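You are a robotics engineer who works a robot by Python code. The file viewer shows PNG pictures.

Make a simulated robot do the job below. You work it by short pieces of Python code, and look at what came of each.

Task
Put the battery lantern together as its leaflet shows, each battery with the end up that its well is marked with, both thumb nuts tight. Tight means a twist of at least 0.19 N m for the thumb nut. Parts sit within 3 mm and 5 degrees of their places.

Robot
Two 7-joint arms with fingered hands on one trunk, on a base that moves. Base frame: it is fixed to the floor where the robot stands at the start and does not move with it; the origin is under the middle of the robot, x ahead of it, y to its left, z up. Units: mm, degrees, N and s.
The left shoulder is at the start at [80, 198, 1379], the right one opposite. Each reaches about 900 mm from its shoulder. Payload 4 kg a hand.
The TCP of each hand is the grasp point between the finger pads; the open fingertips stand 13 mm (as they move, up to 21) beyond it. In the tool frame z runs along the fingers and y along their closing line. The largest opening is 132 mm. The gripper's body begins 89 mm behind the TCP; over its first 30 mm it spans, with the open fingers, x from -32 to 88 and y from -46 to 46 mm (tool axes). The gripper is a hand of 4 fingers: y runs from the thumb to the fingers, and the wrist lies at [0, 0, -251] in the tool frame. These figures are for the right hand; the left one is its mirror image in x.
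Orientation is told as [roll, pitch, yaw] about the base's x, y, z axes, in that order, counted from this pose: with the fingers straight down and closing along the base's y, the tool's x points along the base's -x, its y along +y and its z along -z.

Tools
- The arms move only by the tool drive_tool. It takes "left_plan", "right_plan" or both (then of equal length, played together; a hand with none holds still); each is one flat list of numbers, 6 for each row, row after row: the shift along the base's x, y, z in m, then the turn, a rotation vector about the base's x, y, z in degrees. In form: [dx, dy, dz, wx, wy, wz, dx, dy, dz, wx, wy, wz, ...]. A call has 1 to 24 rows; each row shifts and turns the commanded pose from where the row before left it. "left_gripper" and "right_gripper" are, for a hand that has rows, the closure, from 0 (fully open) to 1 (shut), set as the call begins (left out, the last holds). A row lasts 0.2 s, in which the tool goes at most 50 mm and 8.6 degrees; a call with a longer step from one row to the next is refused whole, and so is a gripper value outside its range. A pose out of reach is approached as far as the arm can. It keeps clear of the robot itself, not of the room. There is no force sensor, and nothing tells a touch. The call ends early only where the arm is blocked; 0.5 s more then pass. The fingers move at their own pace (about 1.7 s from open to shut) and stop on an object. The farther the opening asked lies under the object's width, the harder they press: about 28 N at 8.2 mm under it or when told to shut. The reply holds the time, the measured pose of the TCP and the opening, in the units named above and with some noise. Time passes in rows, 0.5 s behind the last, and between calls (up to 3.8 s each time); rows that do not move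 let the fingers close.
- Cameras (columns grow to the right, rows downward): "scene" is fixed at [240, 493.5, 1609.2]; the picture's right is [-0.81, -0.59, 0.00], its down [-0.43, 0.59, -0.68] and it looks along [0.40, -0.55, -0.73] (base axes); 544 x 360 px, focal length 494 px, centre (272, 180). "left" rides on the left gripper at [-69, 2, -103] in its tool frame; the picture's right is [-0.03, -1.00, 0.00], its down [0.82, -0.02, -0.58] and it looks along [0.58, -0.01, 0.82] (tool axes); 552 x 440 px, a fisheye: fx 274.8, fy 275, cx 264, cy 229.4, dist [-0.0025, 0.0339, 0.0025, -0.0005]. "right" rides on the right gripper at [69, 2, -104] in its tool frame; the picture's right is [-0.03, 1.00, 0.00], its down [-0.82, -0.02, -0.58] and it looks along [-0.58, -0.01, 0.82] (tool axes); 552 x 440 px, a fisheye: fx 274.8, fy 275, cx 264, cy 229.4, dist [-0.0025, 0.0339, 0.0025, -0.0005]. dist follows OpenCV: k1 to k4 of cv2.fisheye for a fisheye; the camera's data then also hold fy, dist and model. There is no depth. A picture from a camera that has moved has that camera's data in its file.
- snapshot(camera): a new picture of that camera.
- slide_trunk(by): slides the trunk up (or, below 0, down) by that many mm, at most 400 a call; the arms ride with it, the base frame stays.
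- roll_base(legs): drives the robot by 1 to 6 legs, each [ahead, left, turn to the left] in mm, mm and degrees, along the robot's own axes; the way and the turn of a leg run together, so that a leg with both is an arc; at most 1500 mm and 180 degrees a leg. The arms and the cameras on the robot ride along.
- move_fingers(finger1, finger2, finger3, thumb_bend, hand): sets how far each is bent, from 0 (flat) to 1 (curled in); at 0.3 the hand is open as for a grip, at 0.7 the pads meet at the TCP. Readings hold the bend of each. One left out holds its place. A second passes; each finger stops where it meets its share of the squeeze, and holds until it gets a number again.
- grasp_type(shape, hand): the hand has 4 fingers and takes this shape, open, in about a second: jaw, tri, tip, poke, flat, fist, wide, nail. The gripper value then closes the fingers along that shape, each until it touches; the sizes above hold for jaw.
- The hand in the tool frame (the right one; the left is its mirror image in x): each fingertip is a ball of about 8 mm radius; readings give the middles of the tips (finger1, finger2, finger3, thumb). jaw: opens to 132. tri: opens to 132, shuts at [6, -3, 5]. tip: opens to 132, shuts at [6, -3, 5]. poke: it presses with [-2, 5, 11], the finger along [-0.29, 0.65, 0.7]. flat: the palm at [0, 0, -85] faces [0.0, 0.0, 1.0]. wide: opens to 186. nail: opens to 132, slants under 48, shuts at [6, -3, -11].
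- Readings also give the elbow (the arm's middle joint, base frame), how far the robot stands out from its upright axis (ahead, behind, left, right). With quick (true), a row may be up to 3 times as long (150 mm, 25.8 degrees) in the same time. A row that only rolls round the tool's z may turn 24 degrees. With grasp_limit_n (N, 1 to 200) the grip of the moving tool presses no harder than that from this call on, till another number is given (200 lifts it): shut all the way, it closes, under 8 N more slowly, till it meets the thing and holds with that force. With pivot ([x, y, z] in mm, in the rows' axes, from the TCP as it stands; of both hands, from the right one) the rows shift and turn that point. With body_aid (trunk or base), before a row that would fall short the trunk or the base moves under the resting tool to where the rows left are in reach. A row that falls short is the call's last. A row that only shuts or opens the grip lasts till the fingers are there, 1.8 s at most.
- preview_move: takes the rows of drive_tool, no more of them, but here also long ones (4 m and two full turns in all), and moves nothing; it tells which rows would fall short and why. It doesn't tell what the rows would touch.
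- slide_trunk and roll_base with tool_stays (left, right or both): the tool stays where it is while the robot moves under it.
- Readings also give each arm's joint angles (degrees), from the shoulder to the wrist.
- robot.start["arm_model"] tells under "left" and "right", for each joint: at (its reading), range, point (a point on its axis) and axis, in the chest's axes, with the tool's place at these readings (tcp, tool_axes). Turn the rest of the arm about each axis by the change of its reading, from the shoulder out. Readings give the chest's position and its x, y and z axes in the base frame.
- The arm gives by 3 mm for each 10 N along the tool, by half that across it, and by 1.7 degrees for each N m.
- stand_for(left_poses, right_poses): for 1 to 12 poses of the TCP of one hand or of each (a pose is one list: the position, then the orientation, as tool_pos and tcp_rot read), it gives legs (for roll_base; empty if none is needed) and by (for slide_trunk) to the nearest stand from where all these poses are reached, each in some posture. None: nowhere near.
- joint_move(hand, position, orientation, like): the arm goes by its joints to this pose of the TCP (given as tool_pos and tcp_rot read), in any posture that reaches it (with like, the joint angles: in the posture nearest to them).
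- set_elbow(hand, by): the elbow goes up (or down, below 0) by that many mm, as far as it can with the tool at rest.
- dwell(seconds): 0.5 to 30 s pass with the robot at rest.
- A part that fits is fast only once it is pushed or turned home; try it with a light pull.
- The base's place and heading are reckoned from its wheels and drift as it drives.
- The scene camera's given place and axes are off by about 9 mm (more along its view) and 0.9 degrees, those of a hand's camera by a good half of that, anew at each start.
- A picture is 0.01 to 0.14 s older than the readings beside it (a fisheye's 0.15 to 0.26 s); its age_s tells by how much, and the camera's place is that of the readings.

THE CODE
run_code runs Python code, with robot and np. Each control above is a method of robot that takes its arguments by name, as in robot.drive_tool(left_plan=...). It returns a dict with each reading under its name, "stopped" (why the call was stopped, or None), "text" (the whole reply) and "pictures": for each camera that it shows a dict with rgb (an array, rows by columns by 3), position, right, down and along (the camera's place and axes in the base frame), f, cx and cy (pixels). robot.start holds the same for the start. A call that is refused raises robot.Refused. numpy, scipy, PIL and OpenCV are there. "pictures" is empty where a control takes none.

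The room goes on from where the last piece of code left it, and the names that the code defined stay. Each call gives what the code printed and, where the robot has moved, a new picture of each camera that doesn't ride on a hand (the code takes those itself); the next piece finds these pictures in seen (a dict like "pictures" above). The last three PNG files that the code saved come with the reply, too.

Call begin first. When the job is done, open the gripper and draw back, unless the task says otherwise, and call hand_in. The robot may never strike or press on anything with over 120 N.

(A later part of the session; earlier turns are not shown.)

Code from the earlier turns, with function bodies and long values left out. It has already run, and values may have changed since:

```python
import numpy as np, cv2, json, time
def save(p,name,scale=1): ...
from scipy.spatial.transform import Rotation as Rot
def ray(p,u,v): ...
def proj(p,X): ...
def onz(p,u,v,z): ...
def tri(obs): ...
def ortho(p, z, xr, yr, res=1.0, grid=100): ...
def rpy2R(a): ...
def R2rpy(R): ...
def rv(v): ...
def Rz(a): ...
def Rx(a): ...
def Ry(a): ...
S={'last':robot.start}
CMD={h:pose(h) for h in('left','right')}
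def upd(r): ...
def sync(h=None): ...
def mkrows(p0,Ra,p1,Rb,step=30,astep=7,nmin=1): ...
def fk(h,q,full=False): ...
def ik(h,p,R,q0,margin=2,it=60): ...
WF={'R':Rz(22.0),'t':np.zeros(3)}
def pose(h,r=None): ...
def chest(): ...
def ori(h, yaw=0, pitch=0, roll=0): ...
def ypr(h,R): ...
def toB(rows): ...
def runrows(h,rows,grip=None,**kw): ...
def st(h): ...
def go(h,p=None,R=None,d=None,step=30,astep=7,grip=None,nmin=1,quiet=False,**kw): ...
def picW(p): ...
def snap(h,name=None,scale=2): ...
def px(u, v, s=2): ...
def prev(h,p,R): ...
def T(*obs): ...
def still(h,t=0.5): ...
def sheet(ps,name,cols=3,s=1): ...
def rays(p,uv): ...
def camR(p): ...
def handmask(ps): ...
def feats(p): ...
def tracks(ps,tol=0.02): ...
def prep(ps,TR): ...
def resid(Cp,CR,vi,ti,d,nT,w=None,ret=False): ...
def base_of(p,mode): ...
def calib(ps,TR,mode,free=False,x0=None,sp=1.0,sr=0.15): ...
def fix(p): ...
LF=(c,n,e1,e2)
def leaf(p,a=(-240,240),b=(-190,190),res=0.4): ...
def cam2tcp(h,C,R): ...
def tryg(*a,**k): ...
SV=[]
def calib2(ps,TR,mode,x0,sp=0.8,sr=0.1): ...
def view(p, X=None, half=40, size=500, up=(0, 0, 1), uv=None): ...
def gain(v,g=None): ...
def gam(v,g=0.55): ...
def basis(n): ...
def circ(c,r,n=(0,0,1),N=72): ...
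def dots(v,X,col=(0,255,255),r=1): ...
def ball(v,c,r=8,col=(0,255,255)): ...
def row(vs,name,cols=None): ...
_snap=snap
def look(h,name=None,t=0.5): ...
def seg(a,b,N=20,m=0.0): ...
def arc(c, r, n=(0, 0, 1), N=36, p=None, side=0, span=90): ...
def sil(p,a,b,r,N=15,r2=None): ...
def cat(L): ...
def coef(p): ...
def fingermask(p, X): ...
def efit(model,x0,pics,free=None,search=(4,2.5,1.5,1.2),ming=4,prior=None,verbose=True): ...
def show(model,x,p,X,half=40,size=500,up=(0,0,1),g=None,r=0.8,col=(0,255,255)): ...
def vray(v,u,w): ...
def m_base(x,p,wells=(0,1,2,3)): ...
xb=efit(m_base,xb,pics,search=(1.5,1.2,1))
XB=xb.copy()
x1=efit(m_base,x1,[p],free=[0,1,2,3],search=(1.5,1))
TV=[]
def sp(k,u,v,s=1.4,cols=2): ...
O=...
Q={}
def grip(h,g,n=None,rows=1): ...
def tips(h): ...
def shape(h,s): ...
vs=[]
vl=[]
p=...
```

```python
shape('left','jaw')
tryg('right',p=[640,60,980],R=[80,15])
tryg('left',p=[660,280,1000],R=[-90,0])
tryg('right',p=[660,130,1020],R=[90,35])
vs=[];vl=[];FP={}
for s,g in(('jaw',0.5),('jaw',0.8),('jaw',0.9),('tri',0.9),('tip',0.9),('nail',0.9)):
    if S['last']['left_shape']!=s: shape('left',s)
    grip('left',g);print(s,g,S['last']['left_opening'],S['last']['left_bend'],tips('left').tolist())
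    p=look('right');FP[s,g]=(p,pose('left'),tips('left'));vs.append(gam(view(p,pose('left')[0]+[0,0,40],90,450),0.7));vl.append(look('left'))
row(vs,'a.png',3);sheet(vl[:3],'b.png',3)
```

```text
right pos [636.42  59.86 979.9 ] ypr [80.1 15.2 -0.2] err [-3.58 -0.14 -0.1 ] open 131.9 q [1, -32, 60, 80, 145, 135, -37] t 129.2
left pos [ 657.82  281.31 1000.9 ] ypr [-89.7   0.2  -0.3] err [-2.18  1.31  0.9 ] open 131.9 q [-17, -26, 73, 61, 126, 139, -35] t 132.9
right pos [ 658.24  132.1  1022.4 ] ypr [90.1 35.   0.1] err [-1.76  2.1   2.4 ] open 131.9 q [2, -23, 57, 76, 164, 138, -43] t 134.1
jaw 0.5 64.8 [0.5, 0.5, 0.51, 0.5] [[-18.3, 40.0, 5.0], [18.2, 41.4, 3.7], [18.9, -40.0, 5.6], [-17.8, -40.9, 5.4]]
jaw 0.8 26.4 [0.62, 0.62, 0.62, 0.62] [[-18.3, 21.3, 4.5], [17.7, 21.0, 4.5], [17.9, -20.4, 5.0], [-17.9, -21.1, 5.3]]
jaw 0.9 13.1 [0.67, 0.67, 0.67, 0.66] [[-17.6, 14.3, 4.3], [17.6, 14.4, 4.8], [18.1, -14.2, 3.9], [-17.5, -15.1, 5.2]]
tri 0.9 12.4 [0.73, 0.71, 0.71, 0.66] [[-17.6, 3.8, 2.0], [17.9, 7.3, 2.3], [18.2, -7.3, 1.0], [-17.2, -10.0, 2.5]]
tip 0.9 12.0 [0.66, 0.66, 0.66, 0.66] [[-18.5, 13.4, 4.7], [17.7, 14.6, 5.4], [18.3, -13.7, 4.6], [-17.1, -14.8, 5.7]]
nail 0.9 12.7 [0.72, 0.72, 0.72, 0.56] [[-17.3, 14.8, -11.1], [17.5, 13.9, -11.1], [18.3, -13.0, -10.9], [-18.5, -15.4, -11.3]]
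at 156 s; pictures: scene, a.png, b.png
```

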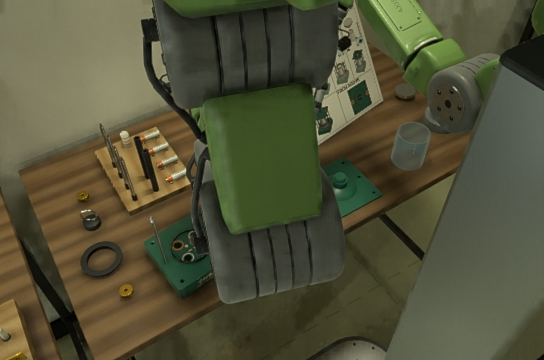

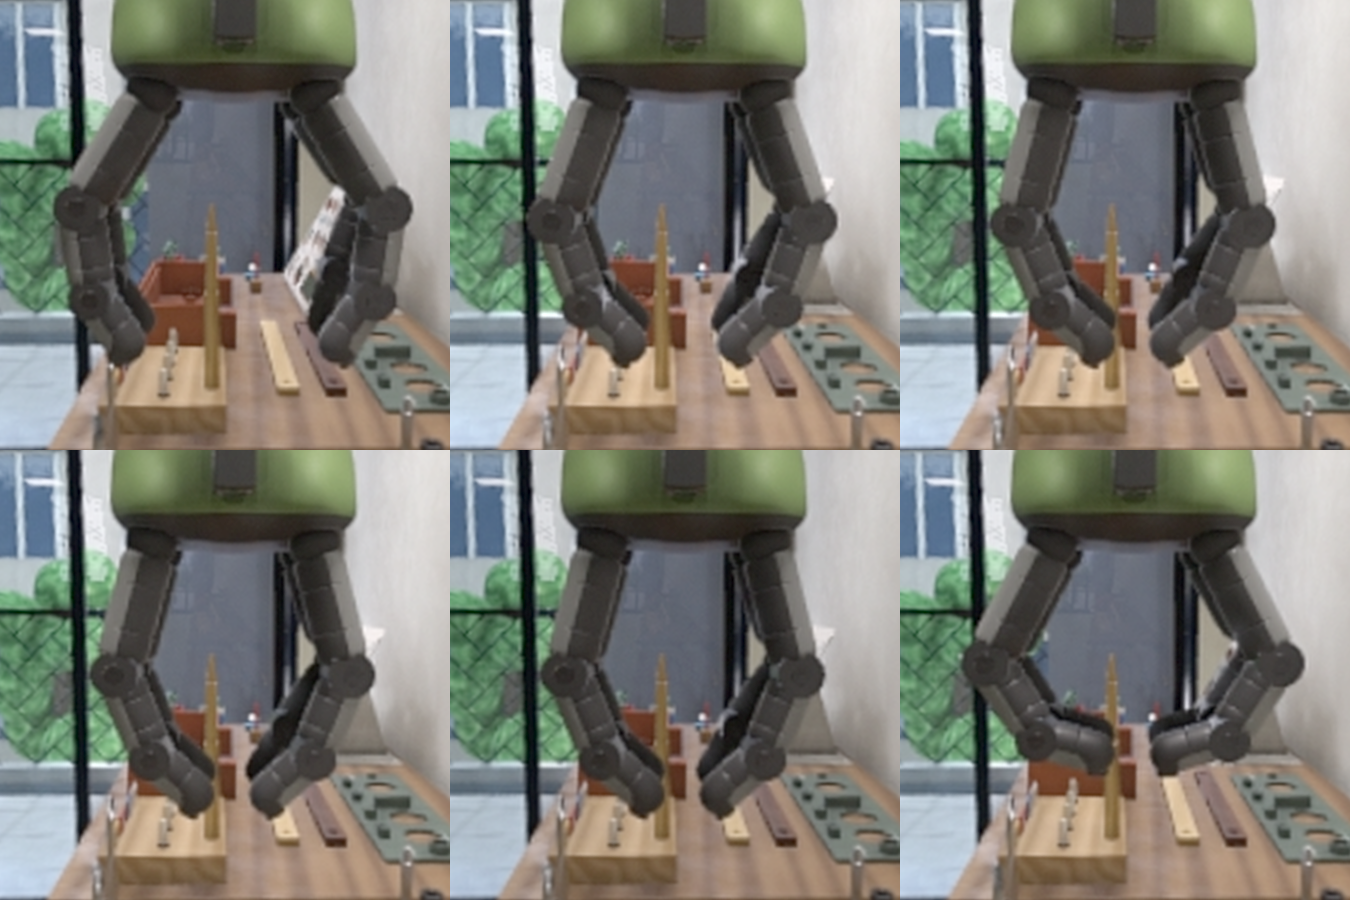

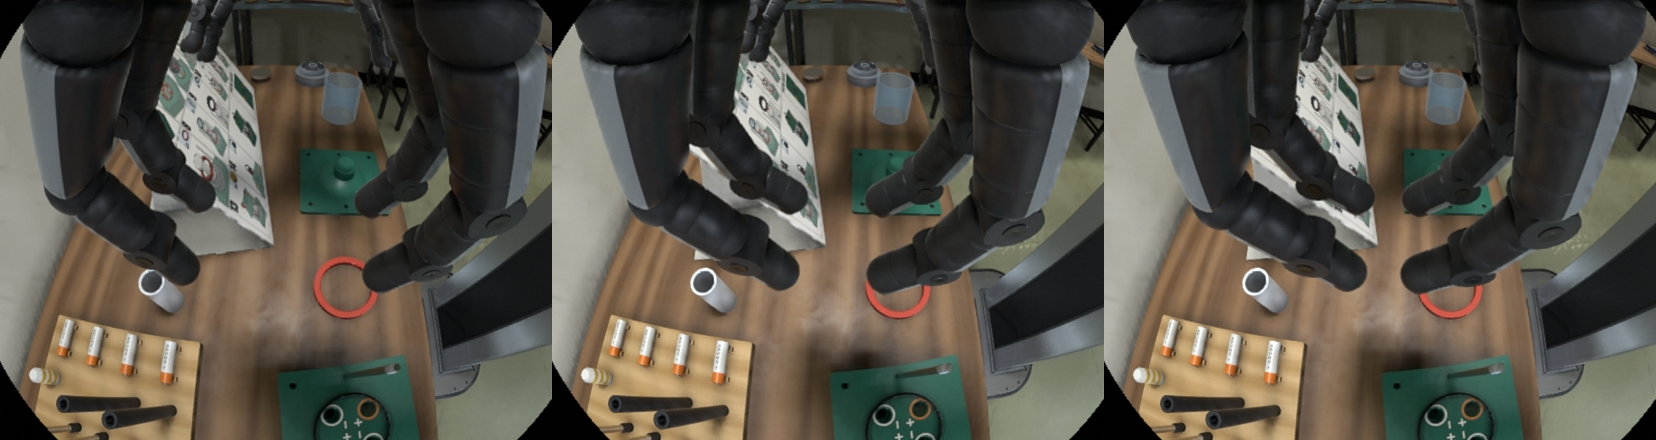

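```python
def ontool(v,u,w,tp,ax,val):
    t,R=tp;o,d=ray(v,u,w);o=R.T@(o-t);d=R.T@d;return o+d*(val-o[ax])/d[ax]
for key,pts in {('jaw',0.5):[(76,208),(392,208),(88,303),(376,301),(152,92),(318,95)],('jaw',0.8):[(98,218),(365,219),(130,306),(337,306)],('jaw',0.9):[(110,226),(357,221),(146,311),(313,309)],('nail',0.9):[(82,213),(385,215),(132,290),(331,290)]}.items():
    p,tp,tt=FP[key];v=view(p,tp[0]+[0,0,40],90,450)
    print(key,[ontool(v,*a,tp,0,29).round(1).tolist() for a in pts])
shape('left','jaw');grip('left',0.85)
tryg('right',p=[660,60,1040],R=[90,35]);tryg('left',p=[660,280,960],R=[0,0])
p=look('right');tp=pose('left')
def toolplane(p,tp,ax=1,val=0,r1=(-130,130),r2=(-330,30),res=0.45):
    t,R=tp;U,V=np.meshgrid(np.arange(*r1,res),np.arange(*r2,res));Xs=np.zeros(U.shape+(3,));Xs[...,1-ax]=U;Xs[...,2]=V;Xs[...,ax]=val
    m=proj(p,Xs@R.T+t).astype(np.float32);im=cv2.remap(p['rgb'],m[...,0],m[...,1],cv2.INTER_CUBIC)
    for a in range(-300,301,20):
        for b in range(-320,41,20):
            cv2.circle(im,(int((a-r1[0])/res),int((b-r2[0])/res)),3 if a%100==0 and b%100==0 else 1,(0,255,255),-1)
    return im
save(toolplane(p,tp),'a.png');sheet([p],'b.png',1,1.2)
```

```text
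('jaw', 0.5) [[29.0, 52.8, -48.8], [29.0, -59.4, -48.7], [29.0, 49.2, -14.5], [29.0, -54.4, -15.1], [29.0, 25.4, -89.3], [29.0, -32.5, -88.3]]
('jaw', 0.8) [[29.0, 45.1, -45.2], [29.0, -49.8, -44.8], [29.0, 34.2, -13.4], [29.0, -40.4, -13.3]]
('jaw', 0.9) [[29.0, 40.9, -42.4], [29.0, -47.0, -44.1], [29.0, 28.4, -11.6], [29.0, -31.8, -12.2]]
('nail', 0.9) [[29.0, 50.7, -47.0], [29.0, -56.9, -46.2], [29.0, 33.4, -19.3], [29.0, -38.1, -19.2]]
right pos [ 657.96   64.47 1043.2 ] ypr [90.  35.4  0. ] err [-2.04  4.47  3.2 ] open 131.9 q [13, -25, 66, 69, 154, 152, -62] t 160.6
left pos [659.04 282.02 961.2 ] ypr [-0.1 -0.   0.3] err [-0.96  2.02  1.2 ] open 18.5 q [-18, -15, 48, 77, 124, 141, 52] t 163.5
at 164 s; pictures: scene, a.png, b.png
```

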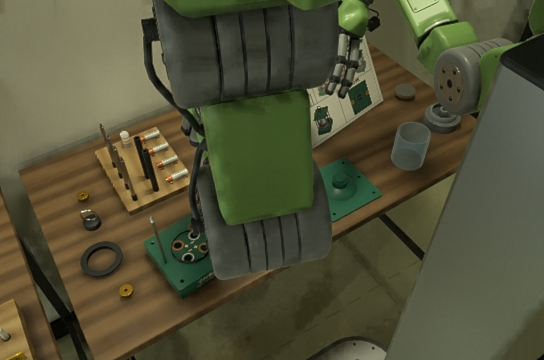

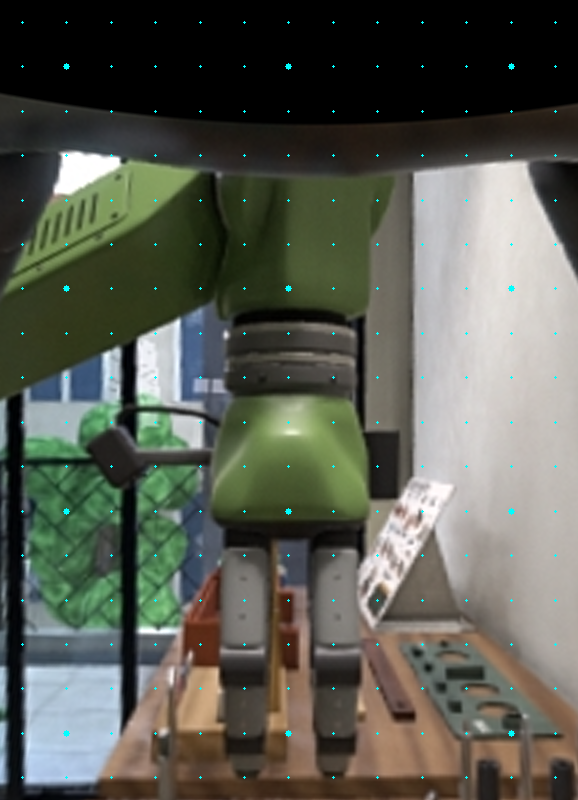

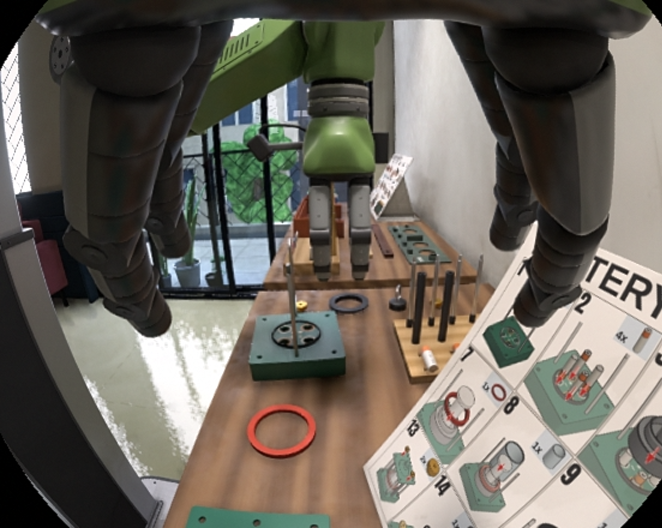

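```python
def LB(x=0,y=0,z=0): return XB[:3]+Rz(XB[3])@np.array([x,y,z],float)
pside=p
def grid(v,step=50):
    im=v['rgb']
    for a in range(0,im.shape[1],step): cv2.line(im,(a,0),(a,5),(255,255,0),1)
    for a in range(0,im.shape[0],step): cv2.line(im,(0,a),(5,a),(255,255,0),1)
    return v
def elev(p,c,zr,half=40,res=0.2,tick=10,g=0.7):
    # picture on the upright plane through c that faces the camera, with height ticks
    c=np.array(c,float);a=c-p['position'];a[2]=0;a/=np.linalg.norm(a);r=np.cross(a,[0,0,1])
    U,V=np.meshgrid(np.arange(-half,half,res),np.arange(zr[1],zr[0],-res));Xs=c*[1,1,0]+U[...,None]*r+V[...,None]*np.array([0,0,1.])
    m=proj(p,Xs).astype(np.float32);im=cv2.remap(p['rgb'],m[...,0],m[...,1],cv2.INTER_LANCZOS4);im=(255*(im/255.)**g).astype(np.uint8)
    for z in np.arange(np.ceil(zr[0]/tick)*tick,zr[1],tick):
        y=int(round((zr[1]-z)/res));cv2.line(im,(0,y),(10,y),(255,255,0),1);cv2.putText(im,str(int(z)),(12,y+4),0,0.4,(255,255,0),1)
        cv2.circle(im,(int(round(half/res)),y),1,(255,0,255),-1)
    for u in np.arange(-np.floor(half/tick)*tick,half,tick):
        x_=int(round((u+half)/res));cv2.line(im,(x_,0),(x_,8),(255,255,0),1)
    return im
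pf=FP['jaw',0.9][0]
row([elev(TV[3],LB(0,58),(750,960),25,0.28),elev(SV[5],LB(0,-58)-[1.6,-0.5,0],(750,960),25,0.28),elev(pside,LB(0,-58),(750,960),25,0.28),elev(TV[3],Q['rodtop0'],(750,960),25,0.28),elev(TV[2],Q['slv1'],(750,960),25,0.28),elev(TV[2],Q['bulb'],(750,960),25,0.28),elev(SV[5],Q['tube']-[1.6,-0.5,0],(750,960),30,0.28)],'a.png')
```

```text
at 164 s; pictures: a.png
```

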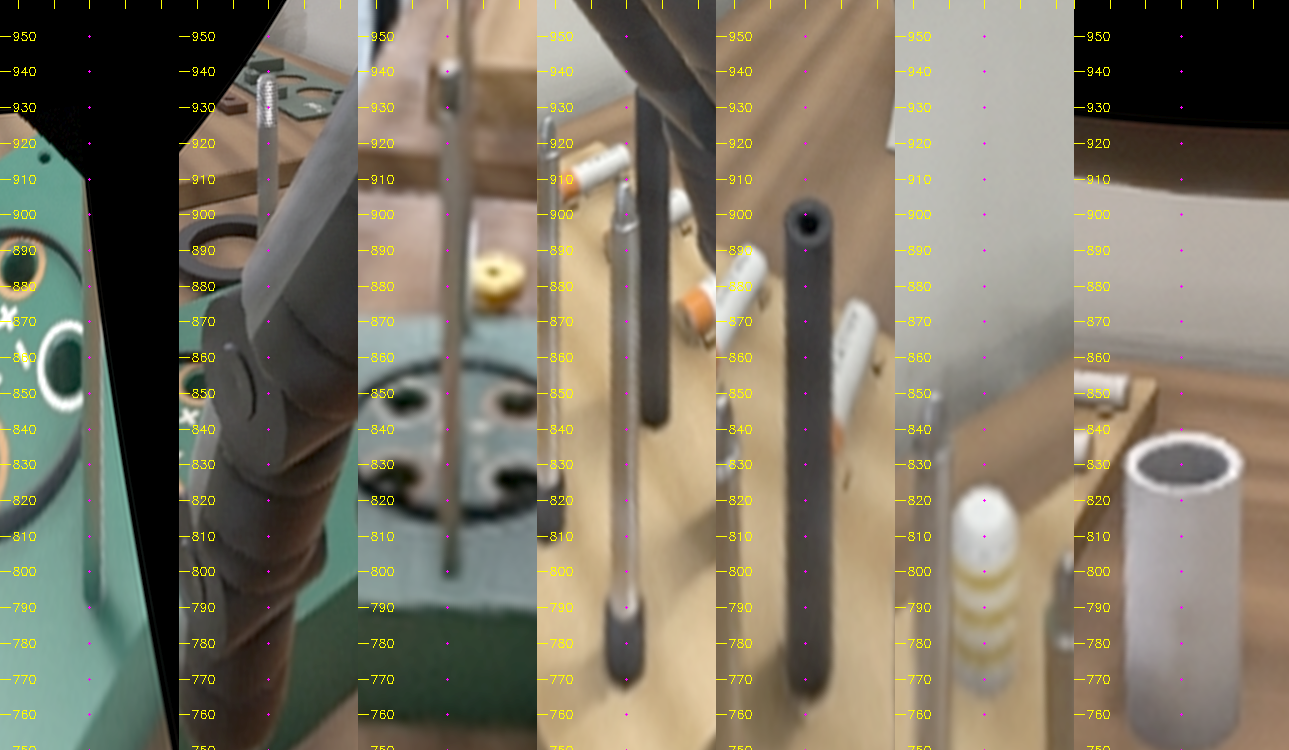

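```python
ZT=760.
def sd_cyl(P_,c,r,z0,z1):
    a=np.hypot(P_[:,0]-c[0],P_[:,1]-c[1])-r;b=np.maximum(z0-P_[:,2],P_[:,2]-z1)
    return np.minimum(np.maximum(a,b),0)+np.hypot(np.maximum(a,0),np.maximum(b,0))
def sd_box(P_,c,R,hs):
    q=np.abs((P_-c)@R)-hs;return np.linalg.norm(np.maximum(q,0),axis=1)+np.minimum(q.max(1),0)
ENV={}
def cyl(name,c,r,z0,z1): ENV[name]=('c',np.array(c[:2],float),r,z0,z1)
def box(name,c,R,hs): ENV[name]=('b',np.array(c,float),np.array(R),np.array(hs,float))
box('table',[760,115,ZT-15],np.eye(3),[275,520,15])
box('wall',[1090,100,1000],np.eye(3),[50,2000,1000])
c,n,e1,e2=LF
box('leaflet',c+12*e1-21*e2+2*n,np.stack([e1,e2,n],1),[212,152,3])
box('leafprop',[830,-10,ZT+2],Rz(10.5),[90,212,2])
box('tray',[863,386,ZT+6.5],Rz(1),[109,81,6.5])
def envbase():
    box('base',LB(0,0,-18),Rz(XB[3]),[70,70,18]);cyl('tieL',LB(0,58),3,790,XB[2]+144);cyl('tieR',LB(0,-58),3,790,XB[2]+144)
envbase()
for i in range(4):
    cyl('rod%d'%i,Q['rodtop%d'%i],4.5,773,909);box('bat%d'%i,Q['bat%d'%i]*[1,1,0]+[0,0,782],np.eye(3),[7.2,25,7.2])
for i in range(2): cyl('slv%d'%i,Q['slv%d'%i],6.5,773,899)
cyl('bulb',Q['bulb'],9,773,818);cyl('tube',Q['tube'],16,760,830);cyl('hanger',Q['hangtop'],18,760,810);cyl('nut2',Q['nut2'],12,760,774);cyl('nut1',[580,535],12,760,774)
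cyl('bring',Q['bring'],41,760,770);cyl('rring',[578,215],40,760,768);cyl('glass',[555,-160],38,760,860);cyl('cover',[600,-330],40,760,810);cyl('disc',[755,-335],26,760,785)
box('plate',[560,28,763],np.eye(3),[70,70,3]);cyl('plateknob',[560,28],20,760,815)
def fingerpts(ty):
    T_=[5,14.4,21,40.5,74];f=lambda v:np.interp(ty,T_,v)
    J=np.array([[29,-89],[f([39,44,47.5,56,67]),f([-42,-43.3,-45,-48.7,-56])],[f([20.5,30,37.3,51.8,74]),f([-11,-12,-13.3,-14.8,-19])],[ty,5]])
    out=[]
    for k,(ra,rb,N) in enumerate([(10.5,10.5,9),(10,9,7),(9,8.2,6)]):
        for t in np.linspace(0,1,N): out.append([*(J[k]*(1-t)+J[k+1]*t),ra*(1-t)+rb*t])
    return np.array(out)
def handpts(h,tc,tf):
    # tc, tf: tip |y| of the camera-side pair and of the far pair
    Pn=[];lab=[]
    for x_,ty,nm in((18,tc,'camfing'),(-18,tf,'farfing')):
        for s in(1,-1):
            for y,z,r in fingerpts(ty): Pn.append([x_,s*y,z,r]);lab.append(nm)
    for z,hx,hy in((-99,23,36),(-110,23,36),(-122,22,33),(-135,21,28),(-148,20,22)):
        for x_ in np.linspace(-hx,hx,6):
            for y in np.linspace(-hy,hy,9):
                if z==-99 or abs(x_)==hx or abs(y)==hy: Pn.append([x_,y,z,10.5]);lab.append('body')
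    for z in(-112,-121,-130): Pn.append([-42,0,z,10]);lab.append('block')
    for x_ in(38,46,54,62): Pn.append([x_,0,-123,9]);lab.append('bracket');Pn.append([x_,0,-143,5]);lab.append('cable')
    for y in(-6,6): Pn.append([77,y,-124,17]);lab.append('camera')
    for z,r in((-165,32),(-185,34),(-225,45),(-255,52),(-285,50)): Pn.append([0,0,z,r]);lab.append('wrist')
    Pn=np.array(Pn,float)
    if h=='left': Pn[:,0]*=-1
    return Pn,np.array(lab)
def sdf(e,P_): return sd_cyl(P_,*e[1:]) if e[0]=='c' else sd_box(P_,*e[1:])
def clear(h,p,R,tc=20,tf=None,skip=(),top=3,other=None):
    R=np.array(R,float)
    if R.shape!=(3,3): R=ori(h,*np.atleast_1d(R))
    Pn,lab=handpts(h,tc,tc if tf is None else tf);W=Pn[:,:3]@R.T+p;out=[]
    for k,e in ENV.items():
        if k in skip: continue
        d=sdf(e,W)-Pn[:,3];i=d.argmin();out.append((round(float(d[i]),1),k,str(lab[i])))
    if other is not None:
        h2='left' if h=='right' else 'right';p2,R2,tc2,tf2=other;Pm,lab2=handpts(h2,tc2,tf2);W2=Pm[:,:3]@R2.T+p2
        D=np.linalg.norm(W[:,None]-W2[None],axis=2)-Pn[:,3,None]-Pm[None,:,3];i,j=np.unravel_index(D.argmin(),D.shape);out.append((round(float(D[i,j]),1),h2+':'+str(lab2[j]),str(lab[i])))
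    return sorted(out)[:top]
def pair(h,which,z=5): # tool-frame middle of a finger pair
    return np.array([(18 if which=='cam' else -18)*(1 if h=='right' else -1),0,z],float)
def tcp_for(h,pt,R,off): return np.array(pt,float)-R@np.array(off,float)
R=ori('left',90)
for i,wh,dy in((0,'far',0),(1,'far',0),(2,'cam',-2),(3,'cam',-2)):
    t=tcp_for('left',Q['bat%d'%i]*[1,1,0]+[0,dy,783],R,pair('left',wh));print(i,t,clear('left',t,R,20,skip=['bat%d'%i],top=5))
WELL={'FL':(19,19),'FR':(19,-19),'NL':(-19,19),'NR':(-19,-19)}
for k,w in WELL.items(): cyl('w'+k,LB(*w),7.2,770,818)
for k,w in WELL.items():
    o=[]
    for yaw in range(-180,180,15):
        R=ori('right',yaw+XB[3]);t=tcp_for('right',LB(*w,18),R,pair('right','cam'));o.append((yaw,clear('right',t,R,19,skip=['w'+k,'base'])[0][0]))
    print(k,[a for a in o if a[1]>1])
for k in WELL: del ENV['w'+k]
```

```text
0 [786.61 316.51 788.  ] [(1.8, 'tray', 'farfing'), (5.4, 'bat1', 'farfing'), (14.8, 'table', 'camfing'), (17.3, 'slv0', 'block'), (20.2, 'tube', 'camfing')]
1 [838.33 317.5  788.  ] [(1.8, 'tray', 'farfing'), (5.4, 'bat0', 'farfing'), (5.9, 'bat2', 'farfing'), (14.8, 'table', 'camfing'), (18.3, 'slv1', 'block')]
2 [890.75 352.06 788.  ] [(1.8, 'tray', 'camfing'), (4.6, 'bat3', 'camfing'), (5.9, 'bat1', 'camfing'), (8.2, 'bulb', 'farfing'), (12.0, 'slv1', 'farfing')]
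3 [941.5 352.7 788. ] [(1.8, 'tray', 'camfing'), (4.6, 'bat2', 'camfing'), (8.5, 'bulb', 'farfing'), (14.8, 'table', 'camfing'), (41.0, 'wall', 'camfing')]
FL [(-30, 3.4)]
FR [(30, 3.4)]
NL [(-150, 3.4)]
NR [(150, 3.4)]
at 164 s; pictures: none, as the robot has not moved
```

```python
def tipy(h):
    T_=tips(h);sg=1 if h=='right' else -1
    return np.abs(T_[T_[:,0]*sg>0,1]).mean(),np.abs(T_[T_[:,0]*sg<0,1]).mean()
def pathclear(h,p1,R1,skip=(),tc=None,both=True,start=None):
    p0,Ra=start or CMD[h];w=Rot.from_matrix(R1@Ra.T).as_rotvec(degrees=True);n=int(max(2,np.linalg.norm(p1-p0)/10,np.linalg.norm(w)/5))
    h2='left' if h=='right' else 'right';oth=(*CMD[h2],*tipy(h2)) if both else None
    ty=tipy(h) if tc is None else (tc,tc)
    return min((clear(h,p0+(p1-p0)*s,rv(w*s)@Ra,*ty,skip=skip,other=oth,top=1)[0]+(round(s,2),) for s in np.linspace(0,1,n+1)[1:]))
def mv(h,p=None,R=None,d=None,minc=8,skip=(),**kw):
    p0,Ra=CMD[h];p1=p0.copy() if p is None else np.array(p,float)
    if d is not None: p1=p1+d
    Rb=Ra if R is None else np.array(R,float)
    if Rb.shape!=(3,3): Rb=ori(h,*np.atleast_1d(Rb))
    c=pathclear(h,p1,Rb,skip)
    if c[0]<minc: raise RuntimeError('clearance %s'%(c,))
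    if c[0]<20: print('  clearance',c)
    return go(h,p1,Rb,**kw)
mv('left',d=[0,0,45]);mv('left',[720,440,1005],[0,0])
mv('right',[650,150,1030],[0,0])
r=upd(robot.roll_base(legs=[[120,0,0]],tool_stays='both'));print(r['text'][-600:]);sync();st('left');st('right');print(chest()[0])
```

```text
left pos [ 657.97  280.94 1005.3 ] ypr [ 0.2  0.4 -0.1] err [-2.03  0.94  0.3 ] open 18.5 q [-18, -19, 58, 75, 116, 151, 45] t 164.9
left pos [ 717.08  441.9  1005.9 ] ypr [ 0.2  0.4 -0. ] err [-2.92  1.9   0.9 ] open 18.6 q [6, -10, 58, 63, 122, 145, 26] t 166.6
right pos [ 647.86  150.34 1032.8 ] ypr [-0.1  0.3  0.1] err [-2.14  0.34  2.8 ] open 131.9 q [-23, -22, 68, 69, 115, 153, 48] t 169.9
56.6, -103.7, 1032.6]
right_tcp_rot: [0.2, -0.4, -22.0]
right_opening: 131.9
right_shape: jaw
right_bend: [0.3, 0.3, 0.3, 0.3]
right_fingertips: [[17.9, 74.7, 5.1], [-17.8, 73.4, 4.4], [-18.3, -74.7, 5.1], [18.2, -74.7, 5.2]]
right_joint angles: [-30.6, -42.9, 71.0, 88.6, 111.6, 157.5, 52.2]
right_elbow: [368.0, -145.3, 1177.8]
trunk travel left (down, up): [-843.0, -3.0]
robot x, y, heading: [372.2, 63.3, -21.8]
stands out: [453.0, 275.0, 302.0, 334.0]
chest position: [372.9, 66.3, 1432.8]
chest axes: [[0.9277, -0.3733, -0.0005], [0.3733, 0.9277, -0.0003], [0.0006, 0.0, 1.0]]
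cut short: leg 1
left pos [ 717.09  443.2  1008.1 ] ypr [ 0.2  0.4 -0.1] err [0. 0. 0.] open 18.6 q [8, -34, 66, 81, 119, 148, 21] t 172.6
right pos [ 647.64  149.82 1032.6 ] ypr [-0.   0.4  0.2] err [0. 0. 0.] open 131.9 q [-30, -42, 71, 88, 111, 157, 52] t 172.6
[ 320.91  201.16 1432.8 ]
at 173 s; pictures: scene
```

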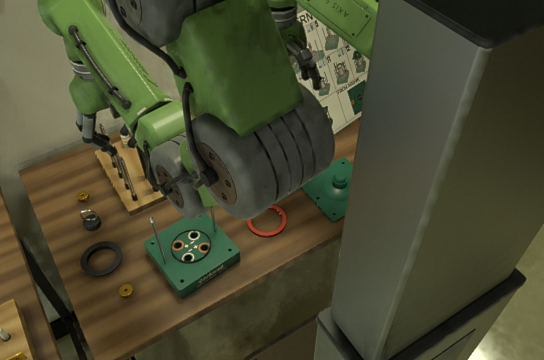

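```python
print(r['text'][:900]);print(r['stopped'])
print(prev('left',[941,353,900],[90,0]))
print(prev('left',[941,353,788],[90,0]))
```

```text
time_s: 172.6
left_tool_pos: [830.9, 142.3, 1008.1]
left_tcp_rot: [0.1, 0.4, 158.2]
left_opening: 18.6
left_shape: jaw
left_bend: [0.64, 0.64, 0.64, 0.65]
left_fingertips: [[-17.6, 17.9, 5.3], [18.2, 18.9, 4.8], [17.5, -17.8, 4.9], [-18.1, -17.9, 6.5]]
left_joint angles: [8.1, -34.6, 66.4, 81.5, 119.6, 148.5, 21.6]
left_elbow: [545.5, 214.2, 1167.7]
right_tool_pos: [656.6, -103.7, 1032.6]
right_tcp_rot: [0.2, -0.4, -22.0]
right_opening: 131.9
right_shape: jaw
right_bend: [0.3, 0.3, 0.3, 0.3]
right_fingertips: [[17.9, 74.7, 5.1], [-17.8, 73.4, 4.4], [-18.3, -74.7, 5.1], [18.2, -74.7, 5.2]]
right_joint angles: [-30.6, -42.9, 71.0, 88.6, 111.6, 157.5, 52.2]
right_elbow: [368.0, -145.3, 1177.8]
trunk travel left (down, up): [-843.0, -3.0]
robot x, y, heading: [372.2, 63.3, -21.8]
stands out: [453.0, 275.0, 302.0, 334.0]
chest position: [372.9, 66.3, 1432.8]
chest axes: [[0.9277, -0.3733, -0.
None
every row is in reach
left fingertips at the last pose, as now bent (base frame): [[1015.0, -48.0, 894.0], [1028.0, -15.0, 894.0], [995.0, -2.0, 894.0], [981.0, -35.0, 893.0]]
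left hand would fall short: row 11 (row 11: the arm is stretched; short by 23.0 mm and 6.0 degrees; the last pose is in reach with the trunk moved by -150.0 mm; with body_aid the robot looks for a place from which the rows are in reach)
left fingertips at the last pose, as now bent (base frame): [[1015.0, -48.0, 782.0], [1028.0, -15.0, 782.0], [995.0, -2.0, 782.0], [981.0, -35.0, 781.0]]
at 173 s; pictures: scene
```

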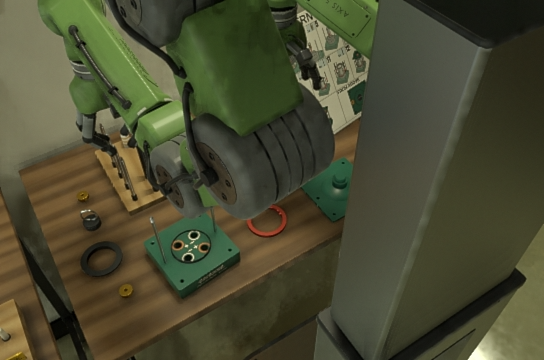

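```python
def trunk(by):
    for h in('left','right'):
        c=pathclear(h,CMD[h][0]+[0,0,by],CMD[h][1],both=False)
        if c[0]<10: raise RuntimeError(str((h,c)))
    upd(robot.slide_trunk(by=by));sync();print('chest',chest()[0])
mv('left',[720,500,1005])
trunk(-90)
mv('right',[620,240,960],[60,0]);pr=look('right')
x1=efit(m_base,XB,[pr],free=[0,1,3],search=(8,5,3,1.5));x1=efit(m_base,x1,[pr],free=[0,1,2,3],search=(1.5,1))
mv('left',[660,500,950],[-100,0]);pl=look('left')
x2=efit(m_base,XB,[pl],free=[0,1,3],search=(8,5,3,1.5));x2=efit(m_base,x2,[pl],free=[0,1,2,3],search=(1.5,1))
row([show(m_base,x1,pr,x1[:3],110,500),show(m_base,x2,pl,x1[:3],110,500)],'a.png')
```

```text
left pos [ 719.64  499.34 1004.  ] ypr [ 0.2  0.4 -0.1] err [-0.36 -0.66 -1.  ] open 18.6 q [17, -31, 66, 77, 121, 146, 13] t 174.2
chest [ 321.74  201.5  1345.3 ]
right pos [620.03 240.04 960.2 ] ypr [59.9  0.2 -0. ] err [0.03 0.04 0.2 ] open 131.9 q [-47, -41, 82, 72, 119, 148, 16] t 178.2
fit [587.85 392.95 796.5    6.85  19.    11.57   8.47  55.     3.54  70.  ] | sd [0.06 0.06 0.08] | med [0.25] n [295]
fit [587.79 393.79 795.34   6.87  19.    11.57   8.47  55.     3.54  70.  ] | sd [0.06 0.21 0.28 0.08] | med [0.2] n [279]
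STOPPED: stopped in row 10 (left hand): the arm was blocked (arm near the robot's body); the commanded pose is now the measured one
!! ["stopped in row 10 (left hand): the arm was blocked (arm near the robot's body); the commanded pose is now the measured one"]
left pos [687.92 502.06 932.2 ] ypr [-51.9   0.4  -0.2] err [0. 0. 0.] open 18.6 q [19, -42, 75, 78, 122, 145, -39] t 180.9
Traceback (most recent call last):
  File "code36", line 11, in <module>
    mv('left',[660,500,950],[-100,0]);pl=look('left')
    ~~^^^^^^^^^^^^^^^^^^^^^^^^^^^^^^^
  File "code34", line 18, in mv
    return go(h,p1,Rb,**kw)
  File "code8", line 47, in go
    if S['short']: raise RuntimeError('move fell short')
                   ^^^^^^^^^^^^^^^^^^^^^^^^^^^^^^^^^^^^^
RuntimeError: move fell short
at 181 s; pictures: scene
```

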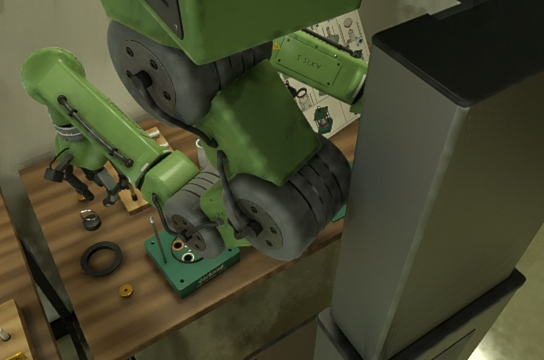

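```python
def mv(h,p=None,R=None,d=None,minc=8,skip=(),pv=True,**kw):
    p0,Ra=CMD[h];p1=p0.copy() if p is None else np.array(p,float)
    if d is not None: p1=p1+d
    Rb=Ra if R is None else np.array(R,float)
    if Rb.shape!=(3,3): Rb=ori(h,*np.atleast_1d(Rb))
    c=pathclear(h,p1,Rb,skip)
    if c[0]<minc: raise RuntimeError('clearance %s'%(c,))
    if c[0]<12 and not kw.get('quiet'): print('  clearance',c)
    if pv:
        t=prev(h,p1,Rb)
        if not t.startswith('every row'): raise RuntimeError('preview: '+t.split('\n')[0])
    return go(h,p1,Rb,**kw)
def rereg(x):
    # shift the work frame so that the base, seen at x, comes back to XB
    A=Rz(XB[3]-x[3]);t=XB[:3]-A@np.array([x[0],x[1],XB[2]]);WF['R']=A@WF['R'];WF['t']=A@WF['t']+t
    for h in CMD: CMD[h]=(A@CMD[h][0]+t,A@CMD[h][1])
x1[3]=XB[3];rereg(x1)
mv('left',[730,490,970],[-30,0])
mv('right',[640,120,960],[30,0])
mv('left',[750,340,980],[60,0])
mv('left',[786,317,960],[90,0])
mv('left',[786,317,850],[90,0])
pl=look('left','a.png')
```

```text
left pos [730.56 487.66 970.1 ] ypr [-29.7   0.1   0.1] err [ 0.56 -2.34  0.1 ] open 18.6 q [15, -33, 79, 70, 111, 157, -22] t 182.2
right pos [637.97 119.14 960.6 ] ypr [30.   0.2  0.3] err [-2.03 -0.86  0.6 ] open 131.9 q [-25, -54, 81, 87, 117, 151, 22] t 183.6
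left pos [749.09 337.68 979.1 ] ypr [60.  -0.2  0.3] err [-0.91 -2.32 -0.9 ] open 18.6 q [-9, -27, 74, 70, 109, 160, 88] t 187.3
left pos [786.83 314.75 961.2 ] ypr [90.2 -0.   0.4] err [ 0.83 -2.25  1.2 ] open 18.6 q [-12, -12, 57, 71, 109, 160, 121] t 188.8
left pos [786.59 313.46 849.7 ] ypr [90.1 -0.   0.3] err [ 0.59 -3.54 -0.3 ] open 18.6 q [-12, -4, 31, 77, 131, 131, 144] t 190.1
at 191 s; pictures: scene, a.png
```

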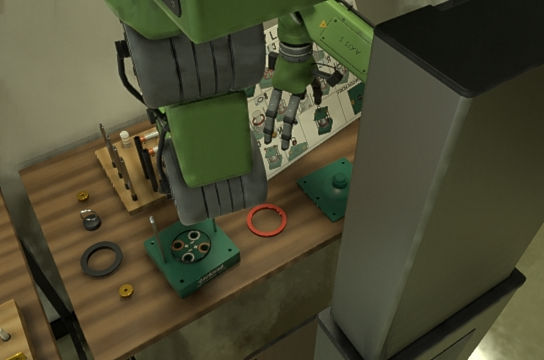

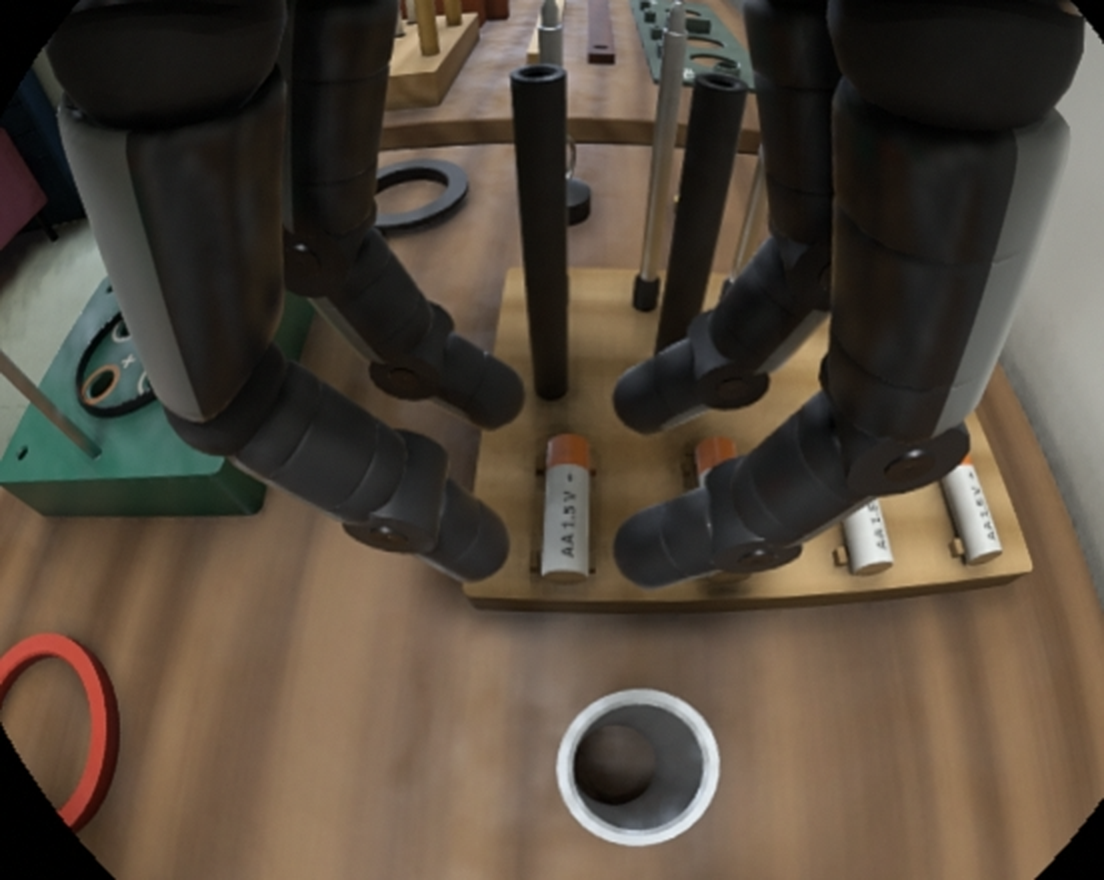

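```python
def m_bat(x,p):
    # centre, azimuth, elevation of the axis (toward the + end), radius, half length, band
    c=x[:3];a=Rz(x[3])@Ry(-x[4])@np.array([1.,0,0]);r,hl,bd=x[5:8]
    L=sil(p,c-a*(hl-2),c+a*(hl-2),r,16)
    for s in(1,-1):
        e=c+a*hl*s;facing=(p['position']-e)@a*s>0
        L.append(arc(e,r,a,12,p,1,60))
    L.append(arc(c+a*bd,r,a,10,p,1,55))
    return L
PB=[pl]
mv('left',[846,317,850]);PB.append(look('left'))
mv('left',[786,317,820]);PB.append(look('left'))
xt=efit(m_bat,[788,335,782,90.7,0,7.15,24.5,13],PB,free=[0,1,2,3],search=(5,3,2))
xt=efit(m_bat,xt,PB,free=[0,1,2,3,5,6,7],search=(2,1.5,1))
row([show(m_bat,xt,p,xt[:3],35,450) for p in PB],'a.png')
```

```text
left pos [846.48 314.47 849.2 ] ypr [90.1 -0.   0.5] err [ 0.48 -2.53 -0.8 ] open 18.6 q [-10, 8, 25, 67, 134, 128, 144] t 191.4
left pos [785.57 314.13 820.7 ] ypr [89.9 -0.1  0.3] err [-0.43 -2.87  0.7 ] open 18.6 q [-12, -2, 25, 79, 134, 128, 146] t 193.0
fit [785.29 333.78 784.47  90.96   0.     7.15  24.5   13.  ] | sd [0.03 0.12 0.21 0.12] | med [0.21, 0.77, 0.29] n [66, 35, 66]
fit [785.41 331.   789.56  90.79   0.     6.96  23.43  12.04] | sd [0.04 0.39 0.71 0.12 0.05 0.14 0.11] | med [0.13, 0.94, 0.13] n [65, 27, 65]
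at 193 s; pictures: scene, a.png
```

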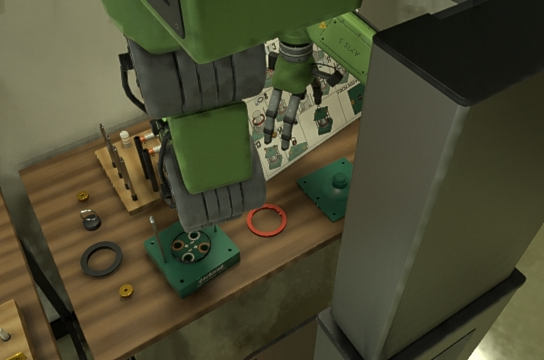

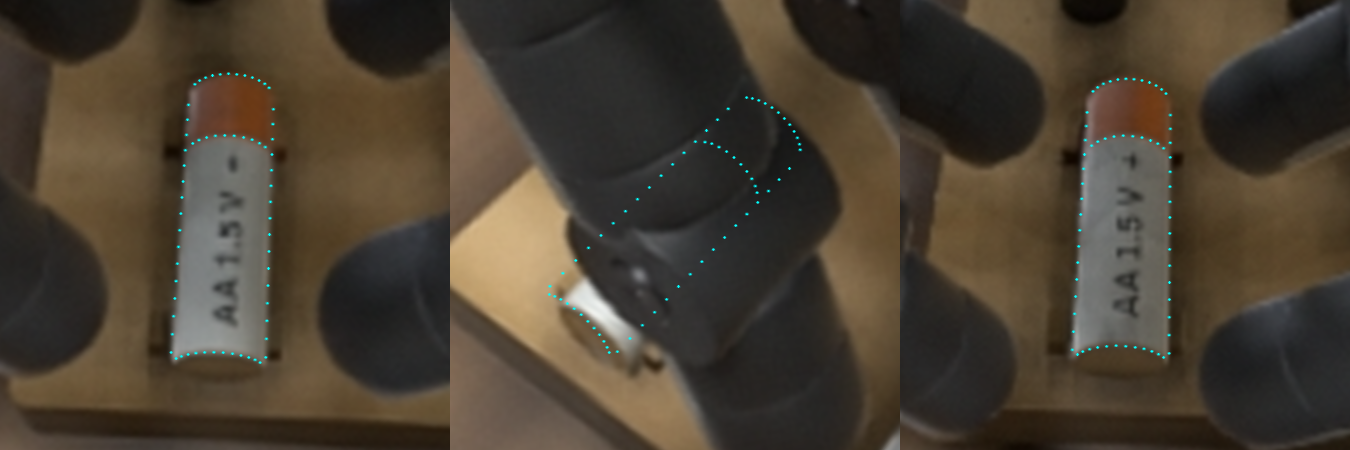

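```python
def occl(p):
    if 'occ' not in p:
        h=p['cam'];T_=np.array(p['tips']);sg=1 if h=='right' else -1
        Pn,lab=handpts(h,np.abs(T_[T_[:,0]*sg>0,1]).mean(),np.abs(T_[T_[:,0]*sg<0,1]).mean());k=np.isin(lab,['camfing','farfing'])
        t,R=p['tcp'];p['occ']=np.c_[Pn[k,:3]@R.T+t,Pn[k,3]+1.5]
        if 'oth' in p:
            h2,(t,R),(a,b)=p['oth'];Pn,lab=handpts(h2,a,b);p['occ']=np.vstack([p['occ'],np.c_[Pn[:,:3]@R.T+t,Pn[:,3]+2]])
    return p['occ']
def fingermask(p,X):
    O=occl(p);o=p['position'];D=X-o;L=np.linalg.norm(D,axis=1);D=D/L[:,None];C=O[:,:3]-o
    s=np.clip(D@C.T,0,L[:,None]);d2=(C**2).sum(1)[None]-2*s*(D@C.T)+s*s
    return (d2<O[:,3]**2).any(1)
def look(h,name=None,t=0.5):
    if t: still(h,t)
    p=fix(_snap(h,name));h2='left' if h=='right' else 'right';p['oth']=(h2,pose(h2),tipy(h2));return p
def m_4bat(x,p):
    L=[]
    for i in range(4): L+=m_bat(np.r_[x[0]+52*i*np.cos(np.radians(x[3]-90)),x[1]+52*i*np.sin(np.radians(x[3]-90)),x[2:8]],p)
    return L
x4=efit(m_4bat,[785.3,334.5,783,90.9,0,7.15,24.4,12.5],PB,free=[0,1,2,3],search=(3,2))
x4=efit(m_4bat,x4,PB,free=[0,1,2,3,5,6,7],search=(2,1.5,1))
x5=efit(m_4bat,x4+[1,0,0,0,0,0,0,0],TV[:3],free=[0,1,2,3,5,6,7],search=(2,1.5,1))
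row([show(m_4bat,x4,p,[860,335,783],110,(700,400)) for p in PB[:2]],'a.png')
```

```text
fit [785.42 334.28 783.21  90.83   0.     7.15  24.4   12.5 ] | sd [0.03 0.07 0.07 0.03] | med [0.32, 0.5, 0.49] n [145, 130, 157]
fit [785.32 334.15 783.42  90.73   0.     7.26  24.07  12.39] | sd [0.03 0.08 0.08 0.04 0.03 0.05 0.08] | med [0.26, 0.48, 0.32] n [144, 117, 143]
fit [786.28 335.06 782.    90.67   0.     7.37  24.46  12.78] | sd [0.08 0.07 0.12 0.03 0.07 0.05 0.07] | med [0.27, 0.25, 0.21] n [239, 249, 169]
at 193 s; pictures: a.png
```

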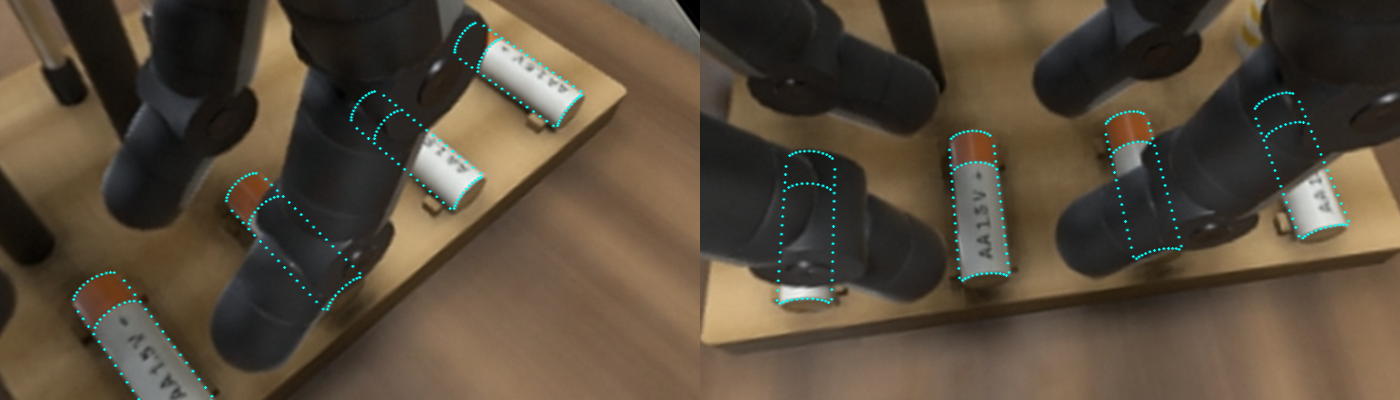

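```python
BAT=[np.array([x4[0]+52*i,x4[1]+0.7*i,783.]) for i in range(4)];BP=[7.25,24.3,12.6]
for i in range(4): box('bat%d'%i,BAT[i],np.eye(3),[7.2,25,7.2])
box('tray',[862,386,ZT+7.5],Rz(1),[109,81,7.5])
def to(h,p=None,R=None,tol=0.35,it=2,**kw):
    # go so that the measured pose is the one asked for
    pm,Rm=pose(h);p=pm if p is None else np.array(p,float)
    R=Rm if R is None else np.array(R,float)
    if R.shape!=(3,3): R=ori(h,*np.atleast_1d(R))
    q=kw.pop('quiet',False)
    for k in range(it):
        pm,Rm=pose(h)
        if k and np.linalg.norm(pm-p)<tol: break
        CMD[h]=(pm,Rm)
        if k==0: mv(h,p,R,quiet=True,**kw)
        else: go(h,p,R,quiet=True)
    CMD[h]=(p,R)
    if not q: st(h)
def tipsW(h,r=None):
    t,R=pose(h);return tips(h)@R.T+t
R=ori('left',90.7)
to('left',tcp_for('left',BAT[0]+[0,0,16],R,pair('left','far')),R,minc=2,skip=['bat0'])
p=look('left');xt=efit(m_bat,[*BAT[0],90.7,0,*BP],[p],free=[0,1,3],search=(4,2,1.2));print(tipsW('left'))
v=show(m_bat,xt,p,xt[:3],45,550,g=0.7)
for c_ in tipsW('left'): ball(v,c_,8,(255,0,255))
row([v],'a.png')
```

```text
left pos [785.89 316.53 802.9 ] ypr [90.5 -0.2 -0. ] err [ 0.35  0.38 -1.1 ] open 18.6 q [-11, -1, 23, 79, 135, 125, 147] t 194.5
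fit [785.37 334.81 783.    91.     0.     7.25  24.3   12.6 ] | sd [0.05 0.06 0.17] | med [0.19] n [66]
[[804.19 299.27 798.86]
 [804.88 335.08 799.24]
 [768.18 334.06 799.14]
 [768.39 298.45 797.66]]
at 195 s; pictures: scene, a.png
```

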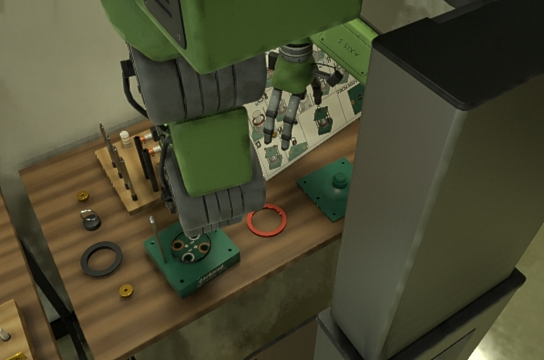

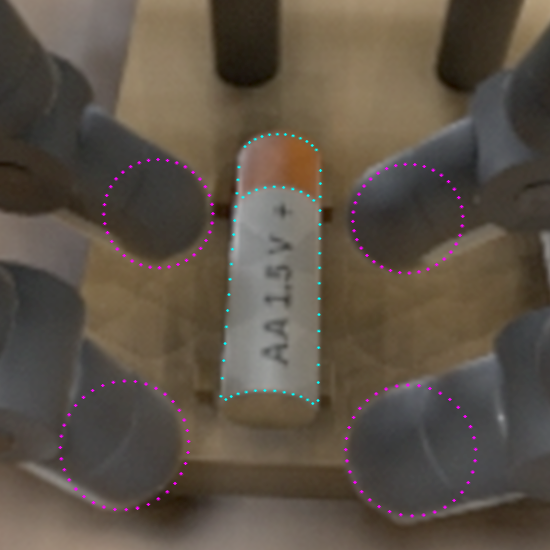

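```python
to('left',tcp_for('left',xt[:3]+[0,-1.5,1.2],R,pair('left','far')),R,minc=0,skip=['bat0'],step=6)
r=grip('left',1,8);print(r['left_opening'],r['left_bend'],tips('left').tolist());st('left')
p0=look('left');print(tips('left').tolist())
go('left',d=[0,0,16],step=5)
p=look('left');print(tips('left').tolist())
row([gam(view(q,xt[:3],45,500),0.7) for q in(p0,p)],'a.png')
```

```text
left pos [785.95 315.58 790.4 ] ypr [90.5  0.5 -0.3] err [0.36 0.27 1.2 ] open 19.2 q [-12, -1, 20, 78, 137, 122, 150] t 196.6
1.0 [0.71, 0.68, 0.67, 0.7] [[-18.2, 7.3, 5.3], [17.6, 10.9, 4.4], [18.2, -13.1, 5.4], [-17.8, -5.4, 4.4]]
left pos [785.86 315.54 790.6 ] ypr [90.5  0.5 -0.3] err [0.27 0.23 1.4 ] open 1.0 q [-12, -1, 21, 79, 137, 122, 150] t 197.9
[[-17.9, 7.0, 4.3], [17.6, 10.9, 4.4], [18.2, -13.1, 5.4], [-18.3, -4.3, 4.2]]
left pos [783.9  313.99 804.2 ] ypr [90.5  0.4 -0.2] err [-1.7  -1.32 -1.  ] open 1.1 q [-12, -2, 23, 80, 135, 125, 148] t 199.5
[[-17.9, 7.0, 4.3], [17.7, 11.9, 4.0], [18.2, -13.1, 5.4], [-18.3, -4.3, 4.2]]
at 200 s; pictures: scene, a.png
```

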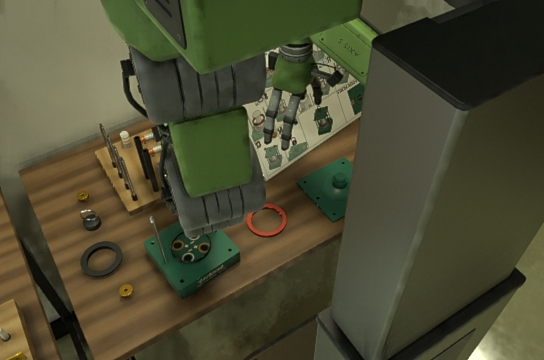

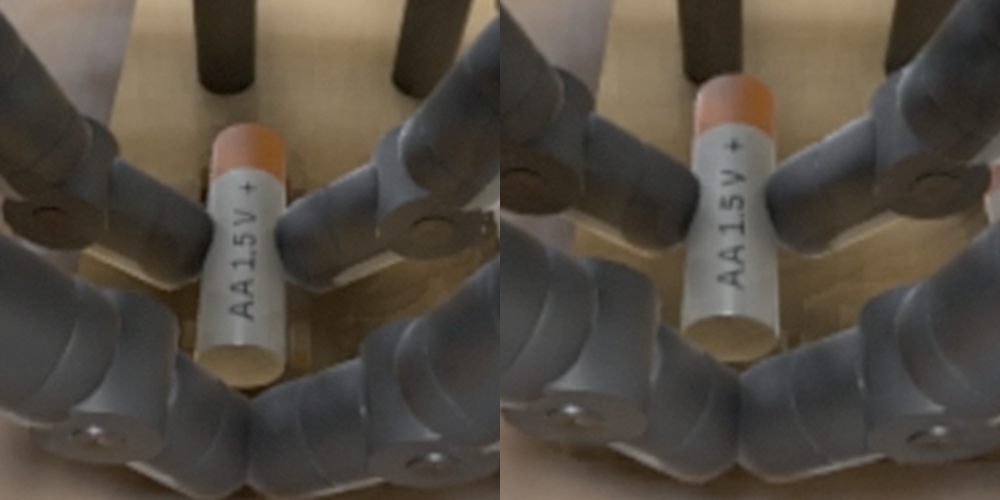

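```python
def m_batf(x,p):
    L=m_bat(x,p);c=x[:3];a=Rz(x[3])@Ry(-x[4])@np.array([1.,0,0]);r,hl=x[5:7]
    s=1 if (p['position']-c)@a>0 else -1
    L.append(arc(c+a*hl*s,r,a,12,p,-1,70));return L
def nomask(p):
    q=dict(p);q['occ']=occl(p).copy();q['occ'][:,3]-=3;return q
g0=tipsW('left')[1:3].mean(0)
best=[]
for el in(0,-10,-20,-30):
    y=efit(m_batf,[*g0,90.7,el,*BP],[nomask(p)],free=[0,1,2,3,4],search=(6,4,2,1.2),prior={2:(g0[2],2)});best.append((S['fit']['obs'][0][2].sum()/(0.2+np.median(abs(S['fit']['e'][0]))),y))
y=max(best,key=lambda a:a[0])[1];print(g0,y)
row([show(m_batf,y,p,y[:3],40,600,g=0.7)],'a.png')
```

```text
fit [782.51 334.15 795.7   90.95   0.41   7.25  24.3   12.6 ] | sd [0.04 0.25 0.31 0.15 0.29] | med [0.13] n [68]
fit [782.51 334.15 795.7   90.95   0.41   7.25  24.3   12.6 ] | sd [0.04 0.25 0.31 0.15 0.29] | med [0.14] n [68]
fit [782.65 334.62 797.01  92.03 -12.39   7.25  24.3   12.6 ] | sd [0.07 0.61 0.68 0.18 0.48] | med [0.27] n [42]
fit [782.89 337.09 792.5   90.8  -28.24   7.25  24.3   12.6 ] | sd [0.07 0.52 0.68 0.26 0.33] | med [0.3] n [48]
[782.96 331.89 799.32] [782.51 334.15 795.7   90.95   0.41   7.25  24.3   12.6 ]
at 200 s; pictures: a.png
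```

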